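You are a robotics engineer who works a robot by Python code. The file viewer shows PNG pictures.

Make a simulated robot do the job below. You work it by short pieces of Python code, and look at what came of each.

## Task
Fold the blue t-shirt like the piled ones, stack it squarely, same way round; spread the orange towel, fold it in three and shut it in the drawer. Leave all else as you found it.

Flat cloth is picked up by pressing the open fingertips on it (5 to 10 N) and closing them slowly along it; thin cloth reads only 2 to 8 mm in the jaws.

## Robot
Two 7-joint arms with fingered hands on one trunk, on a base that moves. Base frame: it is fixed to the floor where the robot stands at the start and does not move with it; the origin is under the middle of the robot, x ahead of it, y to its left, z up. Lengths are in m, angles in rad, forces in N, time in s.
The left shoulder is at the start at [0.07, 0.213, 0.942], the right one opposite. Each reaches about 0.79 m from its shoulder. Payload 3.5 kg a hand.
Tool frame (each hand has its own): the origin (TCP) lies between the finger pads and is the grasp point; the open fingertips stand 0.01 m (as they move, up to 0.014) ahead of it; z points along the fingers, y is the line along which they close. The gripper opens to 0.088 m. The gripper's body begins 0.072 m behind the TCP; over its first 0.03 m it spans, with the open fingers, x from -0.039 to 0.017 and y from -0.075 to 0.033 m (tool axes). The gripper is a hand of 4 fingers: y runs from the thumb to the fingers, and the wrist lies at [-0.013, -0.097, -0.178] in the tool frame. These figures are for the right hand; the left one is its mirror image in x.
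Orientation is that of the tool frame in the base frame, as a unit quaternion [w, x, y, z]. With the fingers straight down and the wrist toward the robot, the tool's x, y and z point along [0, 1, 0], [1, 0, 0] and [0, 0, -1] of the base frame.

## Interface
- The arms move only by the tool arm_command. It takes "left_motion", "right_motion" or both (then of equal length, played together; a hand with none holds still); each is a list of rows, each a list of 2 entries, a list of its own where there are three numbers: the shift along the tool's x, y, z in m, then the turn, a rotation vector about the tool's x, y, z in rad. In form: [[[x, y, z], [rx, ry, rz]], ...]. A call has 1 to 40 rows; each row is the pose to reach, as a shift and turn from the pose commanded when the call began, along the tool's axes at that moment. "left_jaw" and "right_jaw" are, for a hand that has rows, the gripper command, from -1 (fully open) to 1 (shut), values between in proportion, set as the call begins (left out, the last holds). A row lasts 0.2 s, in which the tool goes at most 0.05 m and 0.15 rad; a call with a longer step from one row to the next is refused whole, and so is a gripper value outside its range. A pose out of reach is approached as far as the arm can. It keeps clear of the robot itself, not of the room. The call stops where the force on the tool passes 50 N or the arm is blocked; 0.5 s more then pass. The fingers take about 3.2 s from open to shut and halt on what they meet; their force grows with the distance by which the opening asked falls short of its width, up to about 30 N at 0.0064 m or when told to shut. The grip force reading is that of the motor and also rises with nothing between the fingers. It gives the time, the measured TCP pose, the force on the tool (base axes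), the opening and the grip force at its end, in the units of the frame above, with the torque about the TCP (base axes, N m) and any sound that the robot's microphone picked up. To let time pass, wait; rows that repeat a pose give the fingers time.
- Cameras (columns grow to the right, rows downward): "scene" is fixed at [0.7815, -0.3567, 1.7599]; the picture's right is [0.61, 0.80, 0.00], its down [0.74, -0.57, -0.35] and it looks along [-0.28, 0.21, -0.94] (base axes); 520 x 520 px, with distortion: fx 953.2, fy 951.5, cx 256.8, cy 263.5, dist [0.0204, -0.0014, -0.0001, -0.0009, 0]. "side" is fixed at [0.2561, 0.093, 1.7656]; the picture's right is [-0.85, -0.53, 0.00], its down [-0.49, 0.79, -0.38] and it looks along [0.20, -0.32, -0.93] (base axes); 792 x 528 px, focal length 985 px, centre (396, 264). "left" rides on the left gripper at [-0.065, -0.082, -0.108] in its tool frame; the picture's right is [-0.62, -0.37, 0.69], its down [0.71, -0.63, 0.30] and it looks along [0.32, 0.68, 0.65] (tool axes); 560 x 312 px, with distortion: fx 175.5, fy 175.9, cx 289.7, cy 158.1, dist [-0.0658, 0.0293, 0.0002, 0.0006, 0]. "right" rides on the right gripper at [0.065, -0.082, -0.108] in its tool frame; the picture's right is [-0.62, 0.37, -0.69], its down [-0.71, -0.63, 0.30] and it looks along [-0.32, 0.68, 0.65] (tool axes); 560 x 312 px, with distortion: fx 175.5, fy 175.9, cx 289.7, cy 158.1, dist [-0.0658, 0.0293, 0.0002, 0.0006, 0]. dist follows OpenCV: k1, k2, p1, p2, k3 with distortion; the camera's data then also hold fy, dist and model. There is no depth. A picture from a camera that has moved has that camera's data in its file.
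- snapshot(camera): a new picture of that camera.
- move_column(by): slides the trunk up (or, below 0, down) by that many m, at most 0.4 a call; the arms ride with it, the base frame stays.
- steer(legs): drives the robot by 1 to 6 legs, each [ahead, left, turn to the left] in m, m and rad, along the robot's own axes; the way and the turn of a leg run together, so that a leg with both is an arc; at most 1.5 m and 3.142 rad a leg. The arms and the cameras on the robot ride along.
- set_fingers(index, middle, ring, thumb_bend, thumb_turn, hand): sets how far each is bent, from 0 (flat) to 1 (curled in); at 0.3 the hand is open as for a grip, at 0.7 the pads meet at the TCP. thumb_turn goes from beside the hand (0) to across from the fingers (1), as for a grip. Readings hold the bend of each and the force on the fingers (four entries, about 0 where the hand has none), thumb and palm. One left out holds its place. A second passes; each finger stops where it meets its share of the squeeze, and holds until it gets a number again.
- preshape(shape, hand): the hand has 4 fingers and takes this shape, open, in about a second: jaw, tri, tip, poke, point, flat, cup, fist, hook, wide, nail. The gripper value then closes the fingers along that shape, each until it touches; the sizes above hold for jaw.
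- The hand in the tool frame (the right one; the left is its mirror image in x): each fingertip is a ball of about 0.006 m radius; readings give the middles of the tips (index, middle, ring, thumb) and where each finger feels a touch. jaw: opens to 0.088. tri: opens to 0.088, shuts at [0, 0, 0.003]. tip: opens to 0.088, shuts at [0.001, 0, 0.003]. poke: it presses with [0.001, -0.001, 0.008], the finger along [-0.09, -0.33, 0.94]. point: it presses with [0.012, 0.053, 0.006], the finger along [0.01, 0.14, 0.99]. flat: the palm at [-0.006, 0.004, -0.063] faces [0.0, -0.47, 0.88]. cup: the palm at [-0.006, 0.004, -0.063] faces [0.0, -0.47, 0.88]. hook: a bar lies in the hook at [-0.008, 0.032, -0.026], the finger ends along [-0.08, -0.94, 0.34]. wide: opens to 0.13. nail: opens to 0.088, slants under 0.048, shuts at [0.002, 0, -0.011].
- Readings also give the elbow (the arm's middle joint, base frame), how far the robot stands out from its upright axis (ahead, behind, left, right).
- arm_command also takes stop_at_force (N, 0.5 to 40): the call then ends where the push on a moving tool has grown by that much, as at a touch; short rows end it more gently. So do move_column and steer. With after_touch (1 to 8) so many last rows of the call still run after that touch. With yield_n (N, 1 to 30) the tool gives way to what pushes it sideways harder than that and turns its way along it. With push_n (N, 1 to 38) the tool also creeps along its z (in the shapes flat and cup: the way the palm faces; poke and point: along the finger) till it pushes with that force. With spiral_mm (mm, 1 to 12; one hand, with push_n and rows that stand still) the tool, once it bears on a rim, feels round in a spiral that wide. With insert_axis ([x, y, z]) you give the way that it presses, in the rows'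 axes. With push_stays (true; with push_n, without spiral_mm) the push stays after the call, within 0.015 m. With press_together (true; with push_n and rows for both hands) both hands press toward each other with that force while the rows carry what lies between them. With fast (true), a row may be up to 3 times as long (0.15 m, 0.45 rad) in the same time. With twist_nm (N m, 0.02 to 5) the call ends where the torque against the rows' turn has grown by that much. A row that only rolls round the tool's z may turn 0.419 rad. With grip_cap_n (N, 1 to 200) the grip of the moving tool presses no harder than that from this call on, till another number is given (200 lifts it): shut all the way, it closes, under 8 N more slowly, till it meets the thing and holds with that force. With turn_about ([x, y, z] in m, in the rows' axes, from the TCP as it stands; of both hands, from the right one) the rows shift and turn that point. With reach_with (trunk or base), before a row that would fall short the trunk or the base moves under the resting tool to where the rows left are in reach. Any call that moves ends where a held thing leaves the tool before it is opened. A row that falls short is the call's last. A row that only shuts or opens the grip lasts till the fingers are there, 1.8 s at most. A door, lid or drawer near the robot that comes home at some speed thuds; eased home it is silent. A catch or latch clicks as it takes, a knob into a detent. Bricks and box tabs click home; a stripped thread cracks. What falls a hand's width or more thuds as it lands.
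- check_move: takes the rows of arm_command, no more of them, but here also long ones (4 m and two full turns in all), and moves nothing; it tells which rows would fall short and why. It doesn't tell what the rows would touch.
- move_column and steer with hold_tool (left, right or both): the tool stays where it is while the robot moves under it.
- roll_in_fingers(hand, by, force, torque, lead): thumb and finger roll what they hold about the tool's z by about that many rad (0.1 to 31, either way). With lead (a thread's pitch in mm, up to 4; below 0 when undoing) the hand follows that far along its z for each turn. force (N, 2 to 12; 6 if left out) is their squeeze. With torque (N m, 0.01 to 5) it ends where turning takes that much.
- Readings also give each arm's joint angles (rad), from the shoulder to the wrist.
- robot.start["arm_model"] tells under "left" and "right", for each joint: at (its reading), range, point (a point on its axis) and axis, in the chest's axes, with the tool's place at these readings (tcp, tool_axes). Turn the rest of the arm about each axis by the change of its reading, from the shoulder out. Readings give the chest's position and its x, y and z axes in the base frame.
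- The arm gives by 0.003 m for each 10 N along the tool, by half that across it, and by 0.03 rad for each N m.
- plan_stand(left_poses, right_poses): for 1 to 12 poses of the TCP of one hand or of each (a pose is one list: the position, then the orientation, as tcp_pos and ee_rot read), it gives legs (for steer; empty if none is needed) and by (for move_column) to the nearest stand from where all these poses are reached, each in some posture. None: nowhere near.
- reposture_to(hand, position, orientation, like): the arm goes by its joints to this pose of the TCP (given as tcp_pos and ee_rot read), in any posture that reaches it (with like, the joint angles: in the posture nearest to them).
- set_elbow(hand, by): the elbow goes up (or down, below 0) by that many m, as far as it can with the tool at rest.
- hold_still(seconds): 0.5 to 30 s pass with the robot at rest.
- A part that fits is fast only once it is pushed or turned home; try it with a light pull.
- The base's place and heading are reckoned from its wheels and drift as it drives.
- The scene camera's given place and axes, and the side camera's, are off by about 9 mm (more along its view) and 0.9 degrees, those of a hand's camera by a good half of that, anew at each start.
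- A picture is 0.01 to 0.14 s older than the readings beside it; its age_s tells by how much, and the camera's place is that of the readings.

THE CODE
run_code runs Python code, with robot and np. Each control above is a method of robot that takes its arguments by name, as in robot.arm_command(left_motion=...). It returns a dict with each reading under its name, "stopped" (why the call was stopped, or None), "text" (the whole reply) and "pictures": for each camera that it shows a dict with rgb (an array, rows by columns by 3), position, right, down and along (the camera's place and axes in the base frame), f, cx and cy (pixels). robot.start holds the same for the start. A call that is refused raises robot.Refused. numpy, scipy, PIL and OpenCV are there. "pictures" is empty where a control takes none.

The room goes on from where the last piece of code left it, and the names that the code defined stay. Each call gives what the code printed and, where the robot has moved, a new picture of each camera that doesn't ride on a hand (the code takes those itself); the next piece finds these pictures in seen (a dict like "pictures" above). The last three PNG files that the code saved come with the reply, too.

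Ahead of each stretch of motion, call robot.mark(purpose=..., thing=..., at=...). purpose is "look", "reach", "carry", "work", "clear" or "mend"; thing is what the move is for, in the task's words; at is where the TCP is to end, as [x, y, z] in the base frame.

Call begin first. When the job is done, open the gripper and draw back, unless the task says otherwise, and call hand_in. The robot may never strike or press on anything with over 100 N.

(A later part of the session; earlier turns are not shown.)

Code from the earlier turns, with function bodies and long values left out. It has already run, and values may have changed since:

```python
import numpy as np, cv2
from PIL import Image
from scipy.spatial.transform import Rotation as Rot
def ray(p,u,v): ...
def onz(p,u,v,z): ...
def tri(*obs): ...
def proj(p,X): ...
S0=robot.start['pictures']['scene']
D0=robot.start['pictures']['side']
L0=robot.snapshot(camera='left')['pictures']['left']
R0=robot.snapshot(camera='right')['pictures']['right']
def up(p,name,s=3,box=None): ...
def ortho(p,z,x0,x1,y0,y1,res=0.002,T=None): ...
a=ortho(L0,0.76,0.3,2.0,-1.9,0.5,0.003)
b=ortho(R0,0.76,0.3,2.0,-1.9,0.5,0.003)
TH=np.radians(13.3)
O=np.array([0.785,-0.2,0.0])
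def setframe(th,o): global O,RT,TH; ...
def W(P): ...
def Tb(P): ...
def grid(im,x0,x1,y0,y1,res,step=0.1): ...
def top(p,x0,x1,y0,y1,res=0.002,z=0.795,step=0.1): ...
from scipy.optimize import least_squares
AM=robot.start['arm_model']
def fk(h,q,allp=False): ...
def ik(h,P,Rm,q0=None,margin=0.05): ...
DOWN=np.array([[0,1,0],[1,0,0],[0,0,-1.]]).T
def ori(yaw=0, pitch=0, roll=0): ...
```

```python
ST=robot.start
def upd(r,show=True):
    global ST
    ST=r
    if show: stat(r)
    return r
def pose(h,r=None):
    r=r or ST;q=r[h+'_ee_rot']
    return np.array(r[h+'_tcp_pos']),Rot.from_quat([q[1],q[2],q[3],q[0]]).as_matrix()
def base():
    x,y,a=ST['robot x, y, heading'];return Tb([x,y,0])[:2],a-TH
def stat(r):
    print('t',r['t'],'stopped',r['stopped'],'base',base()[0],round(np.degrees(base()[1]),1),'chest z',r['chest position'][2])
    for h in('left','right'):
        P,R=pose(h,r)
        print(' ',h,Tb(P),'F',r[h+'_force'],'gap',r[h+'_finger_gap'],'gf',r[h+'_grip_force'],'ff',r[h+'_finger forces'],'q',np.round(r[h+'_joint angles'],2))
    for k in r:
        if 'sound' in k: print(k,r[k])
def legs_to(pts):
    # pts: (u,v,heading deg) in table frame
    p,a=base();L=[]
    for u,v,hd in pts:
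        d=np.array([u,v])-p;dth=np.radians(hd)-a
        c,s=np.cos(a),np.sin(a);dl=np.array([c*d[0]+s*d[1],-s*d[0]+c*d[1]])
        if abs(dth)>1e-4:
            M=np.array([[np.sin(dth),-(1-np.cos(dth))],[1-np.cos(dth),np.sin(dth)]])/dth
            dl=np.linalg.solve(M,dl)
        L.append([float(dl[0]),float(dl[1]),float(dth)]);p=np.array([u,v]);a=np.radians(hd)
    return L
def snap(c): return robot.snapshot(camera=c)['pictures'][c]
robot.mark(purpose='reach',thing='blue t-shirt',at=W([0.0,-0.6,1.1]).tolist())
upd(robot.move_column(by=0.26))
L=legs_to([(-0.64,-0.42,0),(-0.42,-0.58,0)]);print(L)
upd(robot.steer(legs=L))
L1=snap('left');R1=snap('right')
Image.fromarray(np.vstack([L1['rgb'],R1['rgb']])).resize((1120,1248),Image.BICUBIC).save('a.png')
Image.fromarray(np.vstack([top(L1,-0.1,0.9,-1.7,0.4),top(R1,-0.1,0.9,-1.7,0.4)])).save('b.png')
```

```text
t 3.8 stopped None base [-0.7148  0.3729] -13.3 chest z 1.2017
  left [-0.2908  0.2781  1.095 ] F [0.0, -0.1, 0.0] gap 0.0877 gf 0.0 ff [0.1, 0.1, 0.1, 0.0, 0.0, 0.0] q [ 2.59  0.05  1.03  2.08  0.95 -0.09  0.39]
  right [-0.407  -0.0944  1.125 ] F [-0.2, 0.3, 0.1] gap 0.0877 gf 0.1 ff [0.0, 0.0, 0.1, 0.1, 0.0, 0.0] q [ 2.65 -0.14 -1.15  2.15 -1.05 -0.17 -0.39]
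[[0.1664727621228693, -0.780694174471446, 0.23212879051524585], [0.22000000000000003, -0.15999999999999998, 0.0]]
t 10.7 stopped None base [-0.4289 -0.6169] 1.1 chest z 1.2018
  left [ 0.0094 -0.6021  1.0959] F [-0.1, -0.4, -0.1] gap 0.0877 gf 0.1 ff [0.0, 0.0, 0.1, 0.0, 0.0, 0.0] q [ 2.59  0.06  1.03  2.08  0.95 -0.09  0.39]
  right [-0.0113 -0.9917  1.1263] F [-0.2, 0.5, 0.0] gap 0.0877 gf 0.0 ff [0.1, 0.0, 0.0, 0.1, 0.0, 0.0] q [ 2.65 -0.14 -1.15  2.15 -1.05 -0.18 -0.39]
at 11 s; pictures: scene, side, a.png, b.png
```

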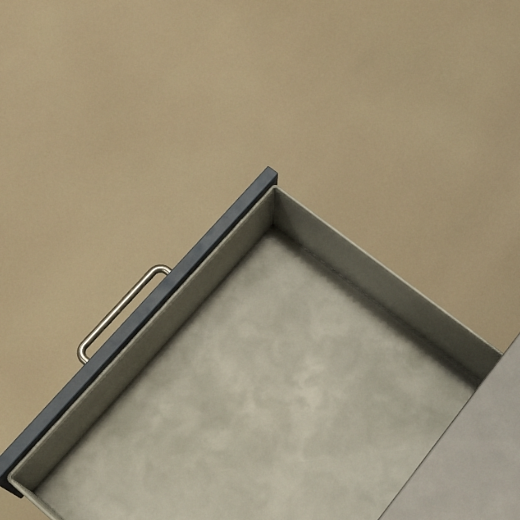

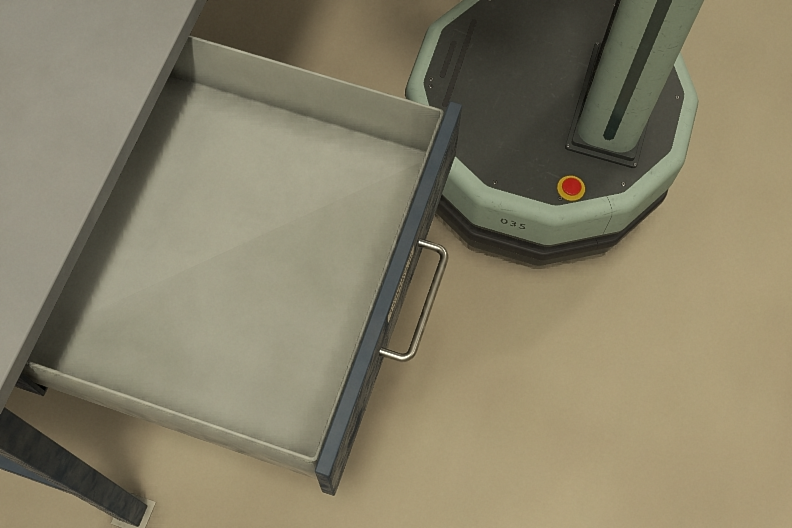

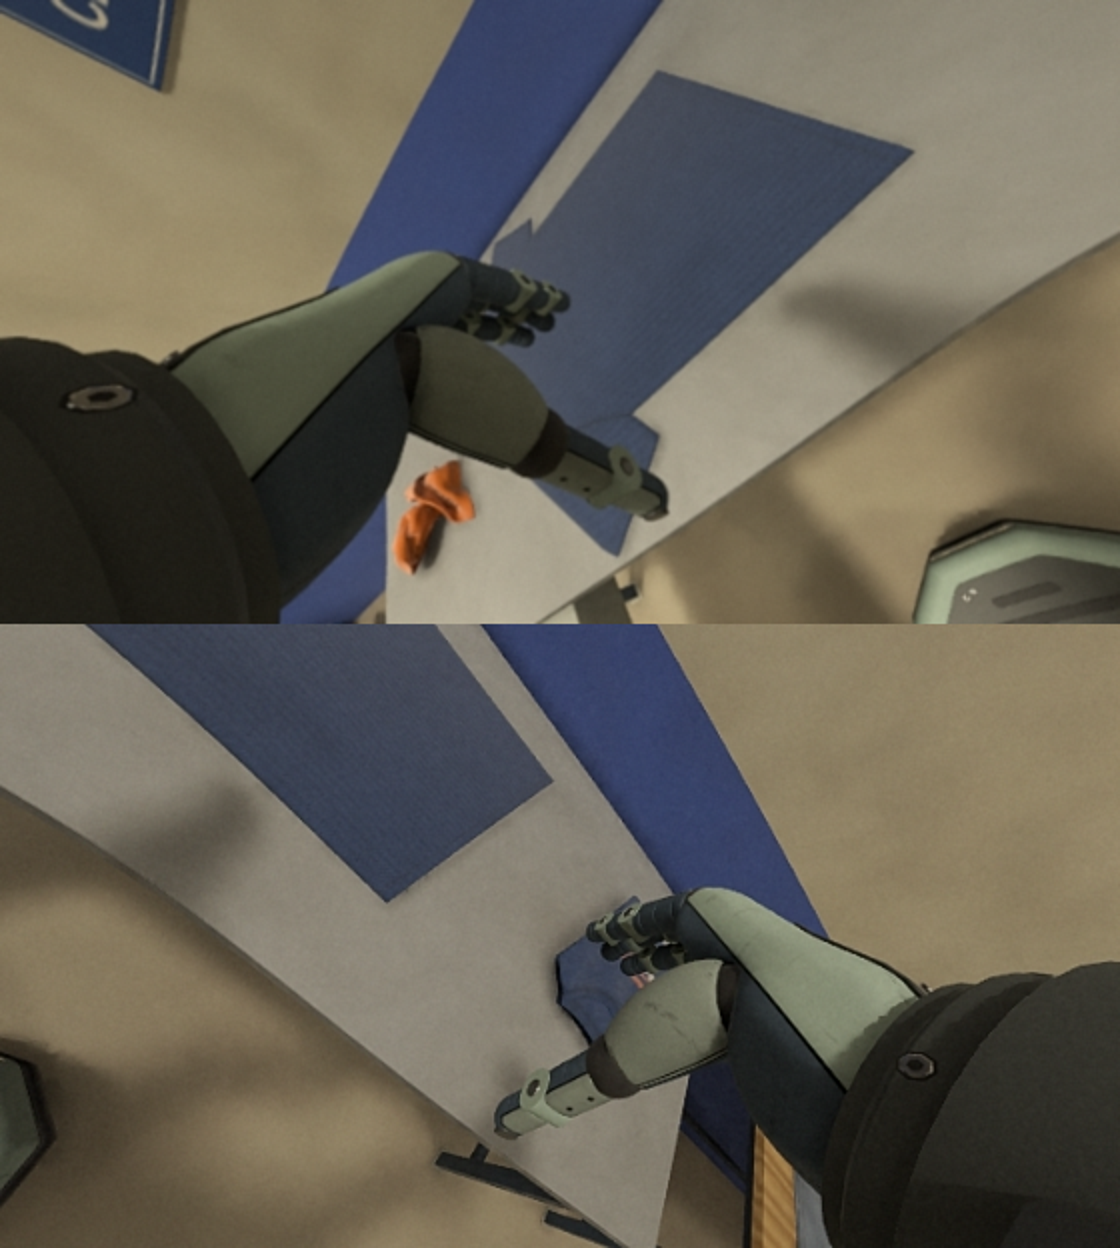

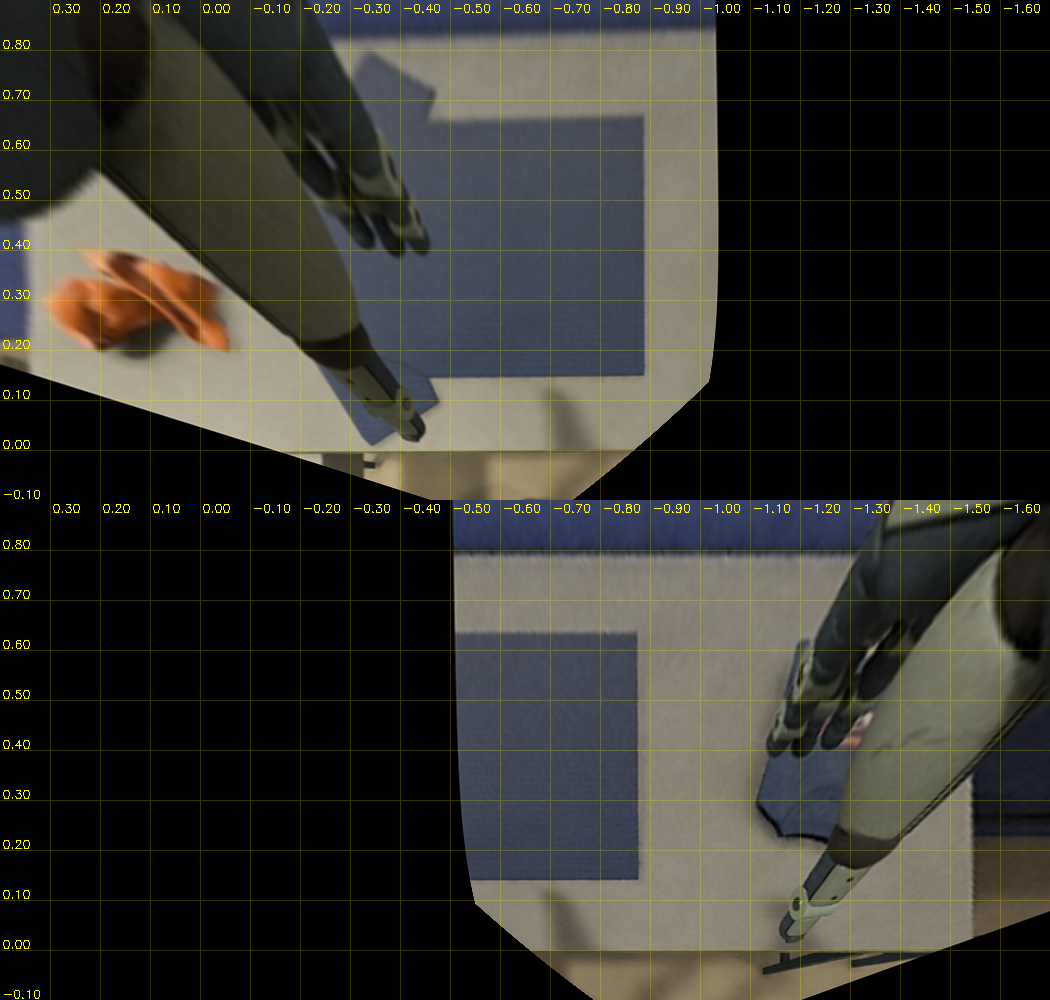

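```python
def ony(p,u,v,y):
    o,r=ray(p,u,v); return o+r*(y-o[1])/r[1]
for uv in [(107,14),(115,10),(100,14)]:
    print(uv,[ony(S0,*uv,y) for y in(-0.02,0,0.02)])
for z in (0.2,0.25,0.3):
    print(z,'column foot',onz(S0,73,142,z),onz(S0,177,77,z),'base front',onz(S0,150,282,z),onz(S0,290,160,z),onz(S0,0,185,z))
D1=seen['side']
for z in (0.2,0.25,0.3):
    print(z,[Tb(onz(D1,*uv,z))[:2] for uv in[(567,147),(637,166),(407,95),(697,95),(541,246)]])
up(S0,'a.png',4,(0,0,300,200))
up(L1,'b.png',4,(200,0,480,300))
```

```text
(107, 14) [array([-0.0298, -0.02  ,  0.561 ]), array([-0.078 ,  0.    ,  0.4898]), array([-0.1262,  0.02  ,  0.4186])]
(115, 10) [array([ 0.0027, -0.02  ,  0.6071]), array([-0.0436,  0.    ,  0.5386]), array([-0.0899,  0.02  ,  0.4702])]
(100, 14) [array([-0.0567, -0.02  ,  0.5307]), array([-0.1065,  0.    ,  0.4577]), array([-0.1563,  0.02  ,  0.3847])]
0.2 column foot [-0.0809 -0.1248  0.2   ] [-0.0779  0.1073  0.2   ] base front [ 0.2283 -0.1691  0.2   ] [0.1888 0.1697 0.2   ] [-0.0873 -0.2774  0.2   ]
0.25 column foot [-0.0533 -0.1322  0.25  ] [-0.0503  0.0925  0.25  ] base front [ 0.246  -0.1751  0.25  ] [0.2078 0.1528 0.25  ] [-0.0594 -0.2799  0.25  ]
0.3 column foot [-0.0257 -0.1396  0.3   ] [-0.0228  0.0776  0.3   ] base front [ 0.2637 -0.1812  0.3   ] [0.2268 0.136  0.3   ] [-0.0316 -0.2824  0.3   ]
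0.2 [array([-0.4669, -0.5119]), array([-0.5954, -0.514 ]), array([-0.1592, -0.5244]), array([-0.6669, -0.6931]), array([-0.4734, -0.3095])]
0.25 [array([-0.4662, -0.4826]), array([-0.5907, -0.4846]), array([-0.1684, -0.4947]), array([-0.6599, -0.658 ]), array([-0.4725, -0.2866])]
0.3 [array([-0.4656, -0.4533]), array([-0.586 , -0.4552]), array([-0.1776, -0.4649]), array([-0.6529, -0.6229]), array([-0.4717, -0.2637])]
at 11 s; pictures: a.png, b.png
```

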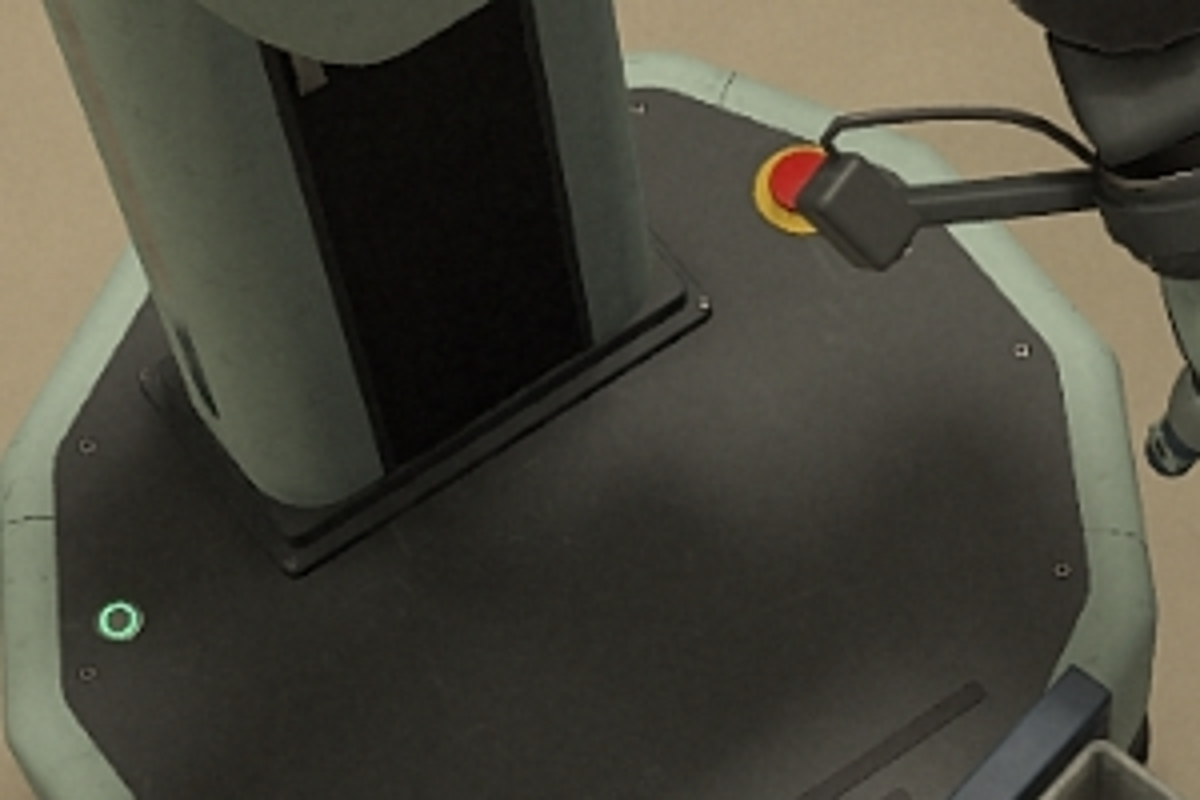

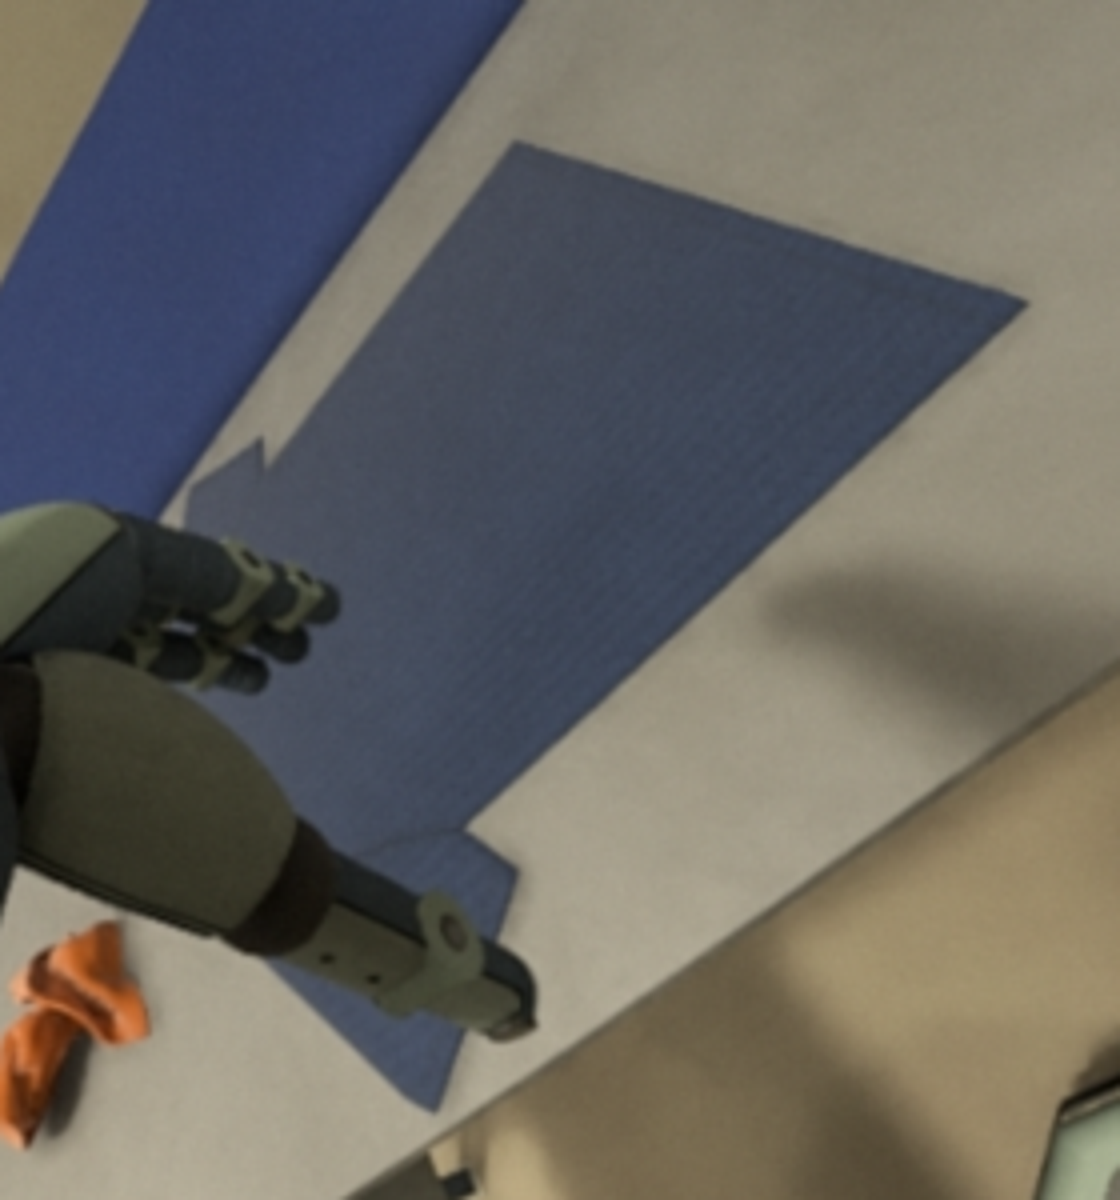

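```python
from scipy.spatial.transform import Slerp
from scipy.interpolate import PchipInterpolator
def TP(u,v,z,yaw=0,pitch=0,roll=0):
    return (W([u,v,z]),RT@ori(yaw,pitch,roll))
CMD={}
def cur(h):
    return CMD.get(h) or pose(h)
def rows_of(h,poses):
    P0,R0=cur(h)
    return [[(R0.T@(P-P0)).tolist(),Rot.from_matrix(R0.T@R).as_rotvec().tolist()] for P,R in poses]
def plan(wps,step=0.035,rstep=0.11,nmin=2,ease=True):
    # wps: {hand:[pose,...]} the same count for each; smooth path through them, shared clock
    hs=list(wps);full={h:[cur(h)]+list(wps[h]) for h in hs};n=len(full[hs[0]])
    seg=[]
    for i in range(n-1):
        seg.append(max(1e-3,*[max(np.linalg.norm(full[h][i+1][0]-full[h][i][0])/step,Rot.from_matrix(full[h][i][1].T@full[h][i+1][1]).magnitude()/rstep) for h in hs]))
    s=np.r_[0,np.cumsum(seg)]
    N=max(nmin,int(np.ceil(s[-1]*(1.15 if ease else 1))))
    while True:
        t=np.arange(1,N+1)/N
        if ease: t=0.6*t+0.4*(3*t*t-2*t**3)
        t=np.clip(t*s[-1],0,s[-1]);out={};ok=True
        for h in hs:
            Pp=PchipInterpolator(s,np.array([p[0] for p in full[h]]))(t)
            Rr=Slerp(s,Rot.from_matrix([p[1] for p in full[h]]))(t).as_matrix()
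            out[h]=list(zip(Pp,Rr));a=[full[h][0]]+out[h]
            for i in range(N):
                if np.linalg.norm(a[i+1][0]-a[i][0])>0.047 or Rot.from_matrix(a[i][1].T@a[i+1][1]).magnitude()>0.143: ok=False
        if ok: return out
        N+=1
def chk(wps,**k):
    pl=plan(wps,**k);N=len(next(iter(pl.values())))
    idx=sorted(set(np.linspace(0,N-1,min(N,40)).round().astype(int)))
    r=robot.check_move(**{h+'_motion':rows_of(h,[pl[h][i] for i in idx]) for h in pl})
    print(N,'rows:',r['text'] if isinstance(r,dict) else r)
def run(pl,jaw=None,show=True,**kw):
    N=len(next(iter(pl.values())));i=0
    while i<N:
        j=min(N,i+40)
        a={h+'_motion':rows_of(h,pl[h][i:j]) for h in pl}
        if jaw and i==0: a.update({h+'_jaw':jaw[h] for h in jaw})
        r=robot.arm_command(**a,**kw);upd(r,False)
        CMD.clear()
        if r['stopped']: break
        i=j
    if show: stat(r)
    return r
def go(wps,jaw=None,step=0.035,rstep=0.11,nmin=2,ease=True,show=True,**kw):
    return run(plan(wps,step,rstep,nmin,ease),jaw,show,**kw)
def jawv(gap): return float(np.clip(1-2*gap/0.088,-1,1))
wp={'right':[TP(0.10,-1.24,1.07,-30,0)],'left':[TP(0.03,-0.33,1.08,0,0)]}
chk(wp)
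```

```text
10 rows: every row is in reach
left fingertips at the last pose, as now bent (base frame): [[0.938, -0.507, 1.078], [0.936, -0.493, 1.077], [0.932, -0.48, 1.08], [0.84, -0.525, 1.079]]
right fingertips at the last pose, as now bent (base frame): [[1.215, -1.392, 1.069], [1.212, -1.406, 1.068], [1.208, -1.419, 1.071], [1.119, -1.369, 1.07]]
at 11 s; pictures: scene, side
```

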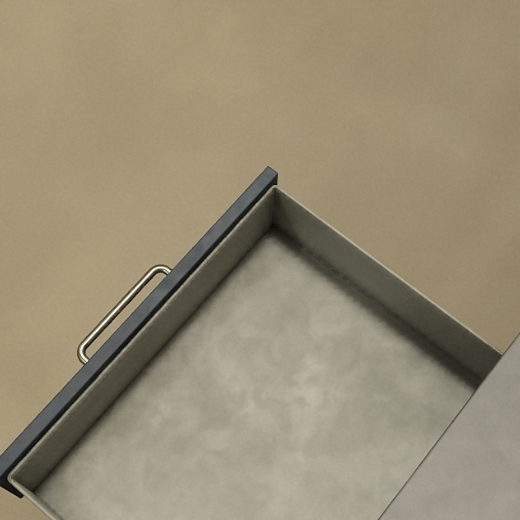

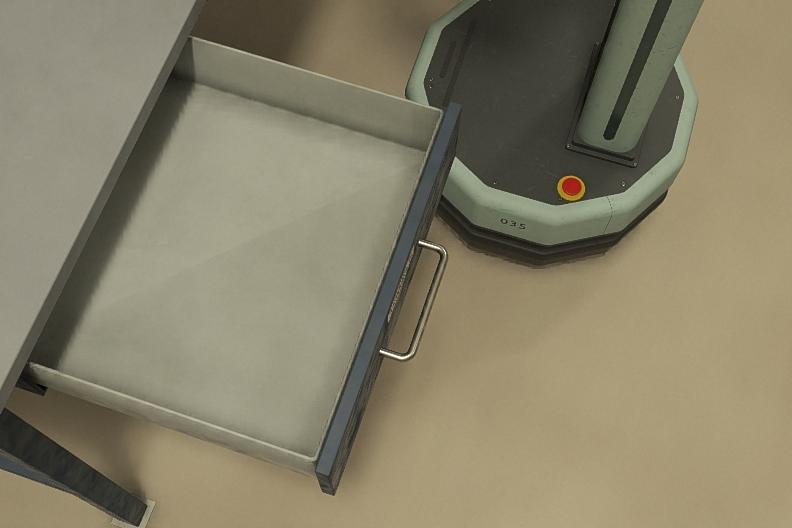

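```python
CAMT={}
for h,p in(('left',L1),('right',R1)):
    P,R=pose(h)
    CAMT[h]=(R.T@(p['position']-P),R.T@np.stack([p['right'],p['down'],p['along']],1))
def vcam(h,ps):
    P,R=ps;t,M=CAMT[h];M=R@M
    d=dict(L1 if h=='left' else R1);d.update(position=P+R@t,right=M[:,0],down=M[:,1],along=M[:,2]);return d
def dens(poly,z,n=12):
    poly=np.array(poly);o=[]
    for i in range(len(poly)):
        for t in np.linspace(0,1,n,endpoint=False): o.append(np.r_[poly[i]*(1-t)+poly[(i+1)%len(poly)]*t,z])
    return W(np.array(o))
def predict(h,ps,polys):
    c=vcam(h,ps);im=c['rgb'].copy()
    for poly,z in polys:
        for u,v in proj(c,dens(poly,z)):
            if abs(u)<2000 and abs(v)<2000: cv2.circle(im,(int(u),int(v)),2,(255,0,0),-1)
    return im
pile=[(0.22,-1.11),(0.57,-1.16),(0.55,-1.43),(0.2,-1.39)]
shirt=[(0.01,-0.34),(0.1,-0.47),(0.145,-0.45),(0.145,-0.88),(0.65,-0.88),(0.65,-0.45),(0.7,-0.47),(0.79,-0.34),(0.48,-0.18),(0.32,-0.18)]
ims=[predict('right',ps,[(pile,0.84)]) for ps in[TP(0.10,-1.24,1.07,-30,0),TP(0.12,-1.30,1.10,-25,0),TP(0.12,-1.30,1.10,-15,-10)]]
ims2=[predict('left',ps,[(shirt,0.795)]) for ps in[TP(0.03,-0.33,1.08,0,0),TP(0.05,-0.25,1.12,10,0),TP(0.05,-0.25,1.12,20,0)]]
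Image.fromarray(np.hstack([np.vstack(ims2),np.vstack(ims)])).save('a.png')
chk({'right':[TP(0.12,-1.30,1.10,-25,0)]})
```

```text
12 rows: every row is in reach
right fingertips at the last pose, as now bent (base frame): [[1.249, -1.442, 1.099], [1.247, -1.456, 1.098], [1.244, -1.469, 1.101], [1.151, -1.427, 1.1]]
at 11 s; pictures: scene, side, a.png
```

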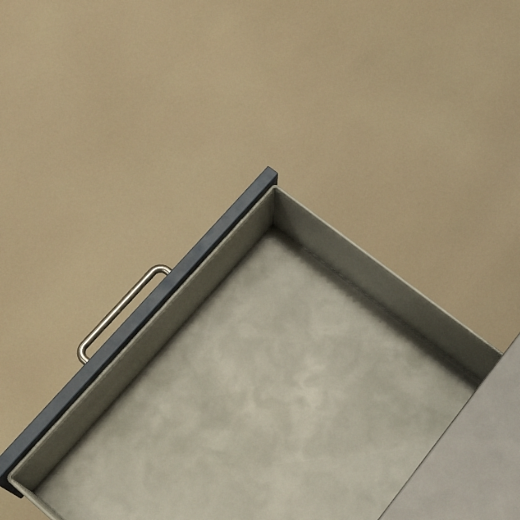

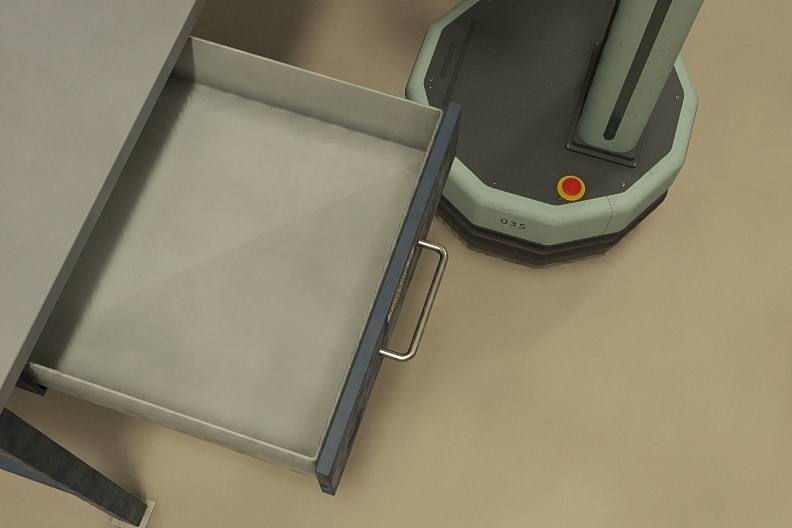

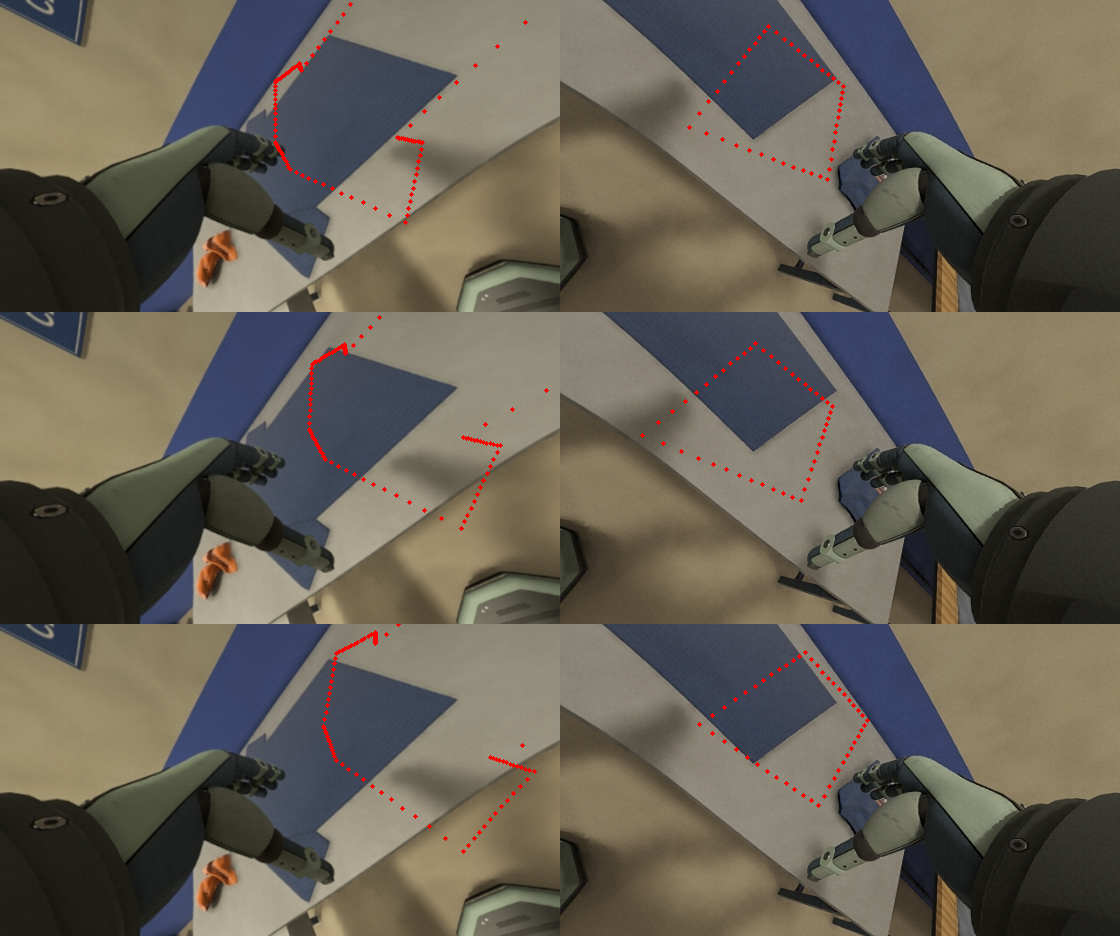

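```python
robot.mark(purpose='look',thing='piled t-shirts',at=W([0.11,-1.26,1.06]).tolist())
go({'right':[TP(0.11,-1.26,1.06,-27,0)],'left':[TP(0.03,-0.31,1.07,0,0)]},jaw={'left':jawv(0.05),'right':jawv(0.05)})
L2=snap('left');R2=snap('right')
up(R2,'a.png',4,(60,0,360,260))
Image.fromarray(np.hstack([top(L2,-0.1,0.9,-1.0,0.0),top(R2,-0.1,0.9,-1.7,-0.7,z=0.84)])).save('b.png')
up(L2,'c.png',3,(200,0,560,300))
```

```text
t 13.9 stopped None base [-0.429  -0.6169] 1.1 chest z 1.2024
  left [ 0.0297 -0.3087  1.0705] F [-0.3, 0.1, 0.2] gap 0.0504 gf 0.0 ff [0.0, 0.0, 0.0, 0.0, 0.0, 0.0] q [ 2.8   0.99  0.45  2.2   0.88  0.07 -0.58]
  right [ 0.1088 -1.2587  1.0608] F [-0.1, 0.3, 0.1] gap 0.0501 gf 0.0 ff [0.1, 0.0, 0.1, 0.0, 0.0, 0.0] q [ 2.19  0.63 -0.87  0.88 -0.68 -0.42  0.2 ]
at 14 s; pictures: scene, side, a.png, b.png, c.png
```

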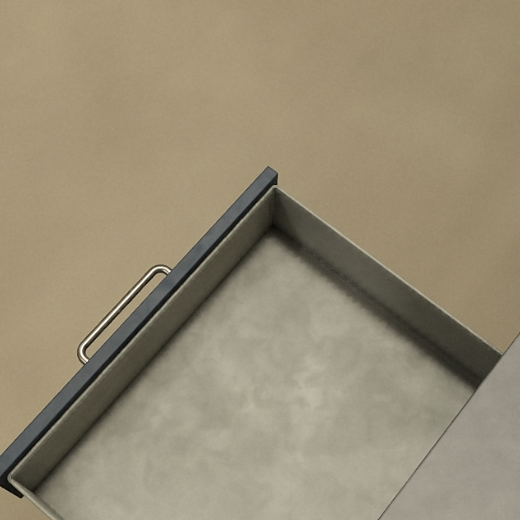

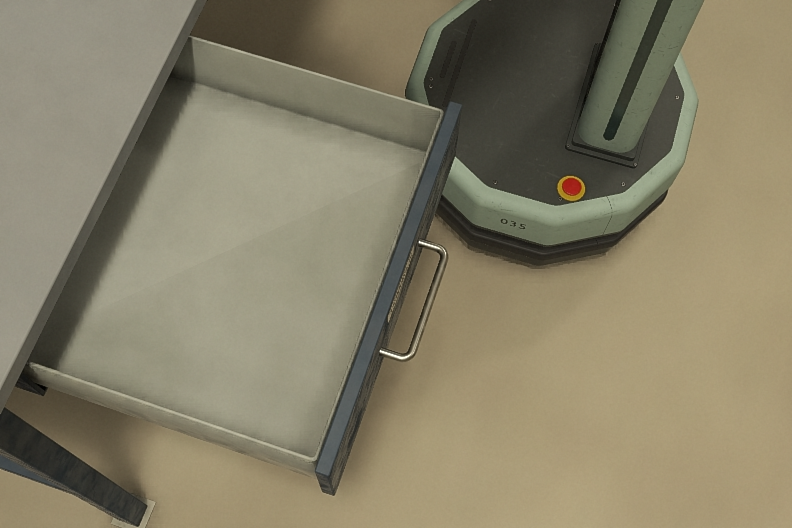

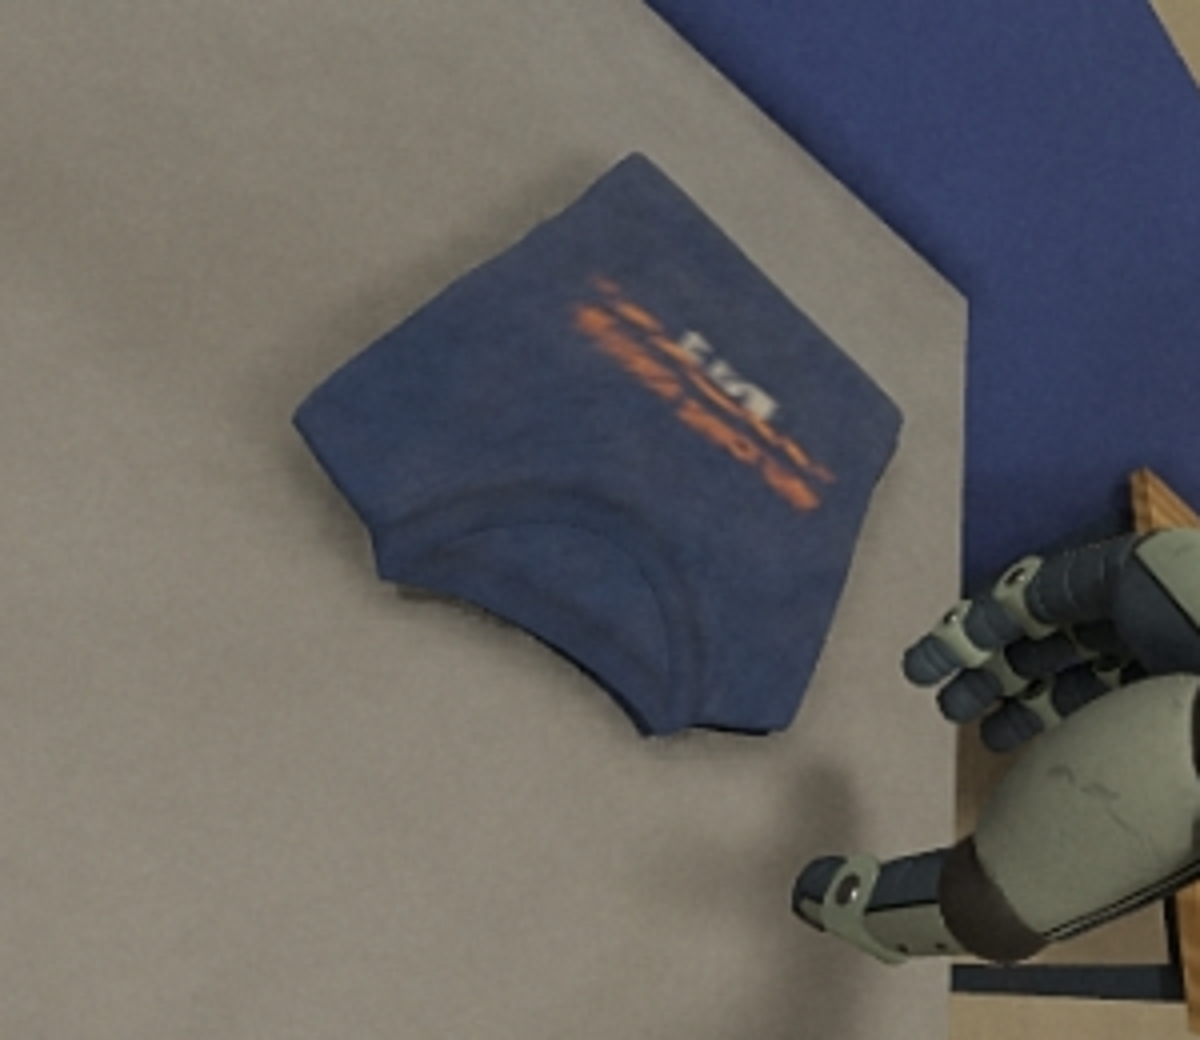

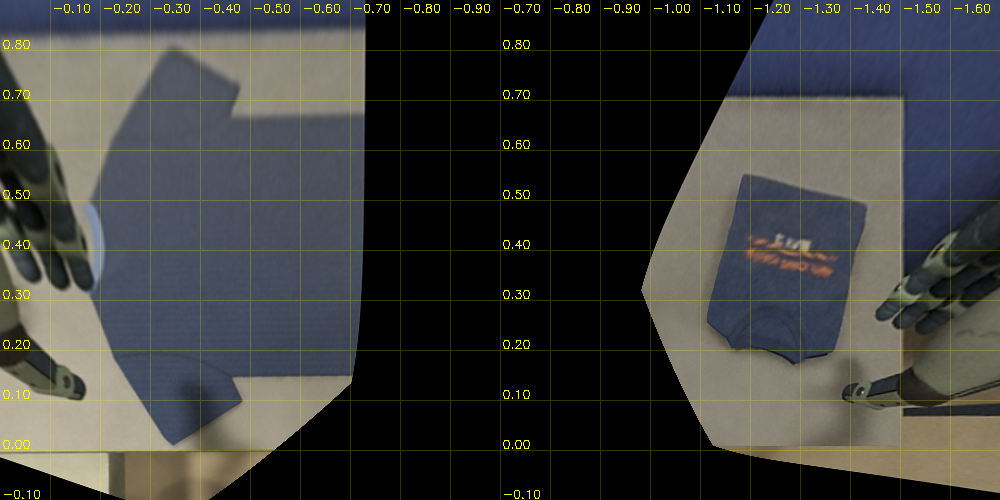

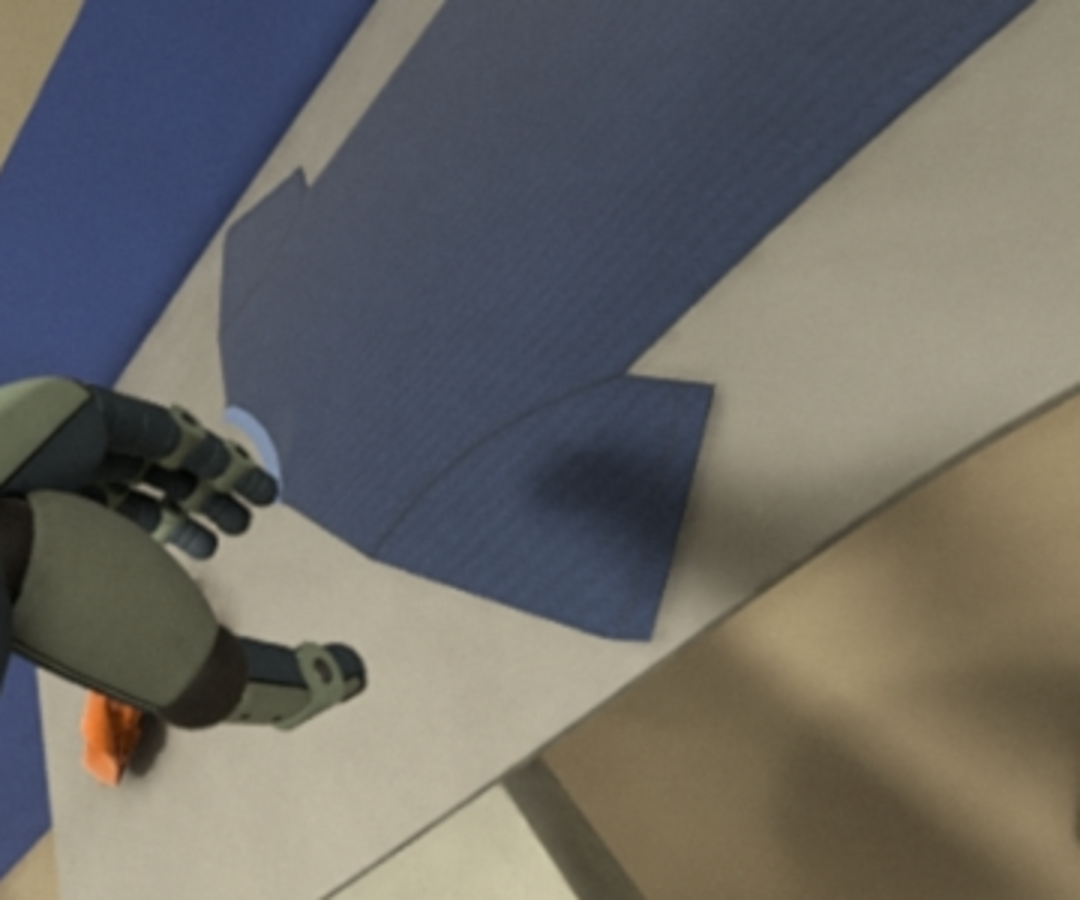

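```python
from scipy.ndimage import map_coordinates, gaussian_filter
def edgepts(p,A,B,n=25,w=5):
    # A,B 3D ends (base); find the subpixel edge near the projected line
    pts=np.linspace(A,B,n);uv=proj(p,pts);uv2=proj(p,pts+1e-3*(np.array(B)-A));im=p['rgb'].astype(float);o=[]
    for a,b in zip(uv,uv2):
        if not(6<a[0]<im.shape[1]-6 and 6<a[1]<im.shape[0]-6): continue
        d=(b-a)/np.linalg.norm(b-a);nn=np.array([-d[1],d[0]]);s=np.arange(-w,w+.01,0.25)
        prof=np.zeros((len(s),3))
        for t in(-1.5,-0.5,0.5,1.5):
            xy=a+t*d+s[:,None]*nn-0.5
            prof+=np.stack([map_coordinates(im[...,c],[xy[:,1],xy[:,0]],order=1,mode='nearest') for c in range(3)],1)/4
        g=np.linalg.norm(np.gradient(gaussian_filter(prof,(2,0)),axis=0),axis=1);i=g.argmax()
        if i<3 or i>len(s)-4 or g[i]<1.2: continue
        k=slice(i-3,i+4);o.append(a+nn*(s[k]*g[k]).sum()/g[k].sum())
    return np.array(o).reshape(-1,2)
zt=0.795
def E(p,a,b,**k): return edgepts(p,W([*a,zt]),W([*b,zt]),**k)
obs=[('L1',L1,'front',E(L1,(0,-0.15),(0,-0.82))),('L2',L2,'front',E(L2,(-0.003,-0.02),(-0.003,-0.5))),('R1',R1,'front',E(R1,(0,-0.6),(0,-1.12))),
('L1',L1,'back',E(L1,(0.82,-0.38),(0.835,-1.0))),('L2',L2,'back',E(L2,(0.825,-0.1),(0.84,-0.7))),('R1',R1,'back',E(R1,(0.79,-0.55),(0.785,-1.25))),('R2',R2,'back',E(R2,(0.79,-1.2),(0.79,-1.52))),
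('L1',L1,'near',E(L1,(0.146,-0.5),(0.15,-0.86))),('L2',L2,'near',E(L2,(0.146,-0.5),(0.15,-0.7))),('R1',R1,'near',E(R1,(0.14,-0.56),(0.14,-0.86))),
('L1',L1,'far',E(L1,(0.66,-0.5),(0.67,-0.86))),('L2',L2,'far',E(L2,(0.665,-0.5),(0.675,-0.72))),('R1',R1,'far',E(R1,(0.635,-0.53),(0.635,-0.85))),
('L1',L1,'hem',E(L1,(0.17,-0.888),(0.65,-0.888))),('R1',R1,'hem',E(R1,(0.16,-0.877),(0.61,-0.875))),
('R1',R1,'right',E(R1,(0.04,-1.545),(0.33,-1.545))),('R2',R2,'right',E(R2,(0.35,-1.545),(0.76,-1.545))),
('L1',L1,'sl',E(L1,(0.135,-0.255),(0.03,-0.325),n=10,w=3)),('L2',L2,'sl',E(L2,(0.17,-0.235),(0.03,-0.32),n=10))]
ims={}
for nm,p,k,e in obs:
    im=ims.setdefault(nm,cv2.resize(p['rgb'],None,fx=1.5,fy=1.5,interpolation=cv2.INTER_CUBIC))
    for u,v in e: cv2.circle(im,(int(u*1.5),int(v*1.5)),1,(255,0,0),-1)
    print(nm,k,len(e),end='; ')
Image.fromarray(np.vstack([np.hstack([ims['L1'],ims['R1']]),np.hstack([ims['L2'],ims['R2']])])).save('a.png')
up(R1,'b.png',10,(240,120,350,260))
print(ST['left_fingertips'],ST['right_fingertips'])
for h,p in(('left',L2),('right',R2)):
    P,R=pose(h);print(h,proj(p,np.array(ST[h+'_fingertips'])@R.T+P))
a=L2['rgb'][130:250,230:340];b=R2['rgb'][130:250,240:350]
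Image.fromarray(np.hstack([a,b])).resize((220*6,120*6),Image.BICUBIC).save('c.png')
```

```text
L1 front 23; L2 front 25; R1 front 22; L1 back 25; L2 back 25; R1 back 25; R2 back 25; L1 near 25; L2 near 24; R1 near 25; L1 far 25; L2 far 23; R1 far 24; L1 hem 25; R1 hem 25; R1 right 25; R2 right 25; L1 sl 10; L2 sl 10; [[-0.0051, 0.0305, 0.004], [0.0085, 0.0309, 0.0024], [0.0239, 0.0316, 0.0006], [-0.0005, -0.0315, 0.0025]] [[0.0048, 0.0311, 0.0042], [-0.0092, 0.0308, 0.0026], [-0.0228, 0.0321, 0.0004], [0.0008, -0.0304, 0.0035]]
left [[288.9776 164.1729]
 [279.2402 173.1039]
 [268.6675 182.5689]
 [314.3437 222.8384]]
right [[290.8323 165.0804]
 [300.544  174.7137]
 [310.5501 182.4258]
 [264.9186 222.7055]]
at 14 s; pictures: a.png, b.png, c.png
```

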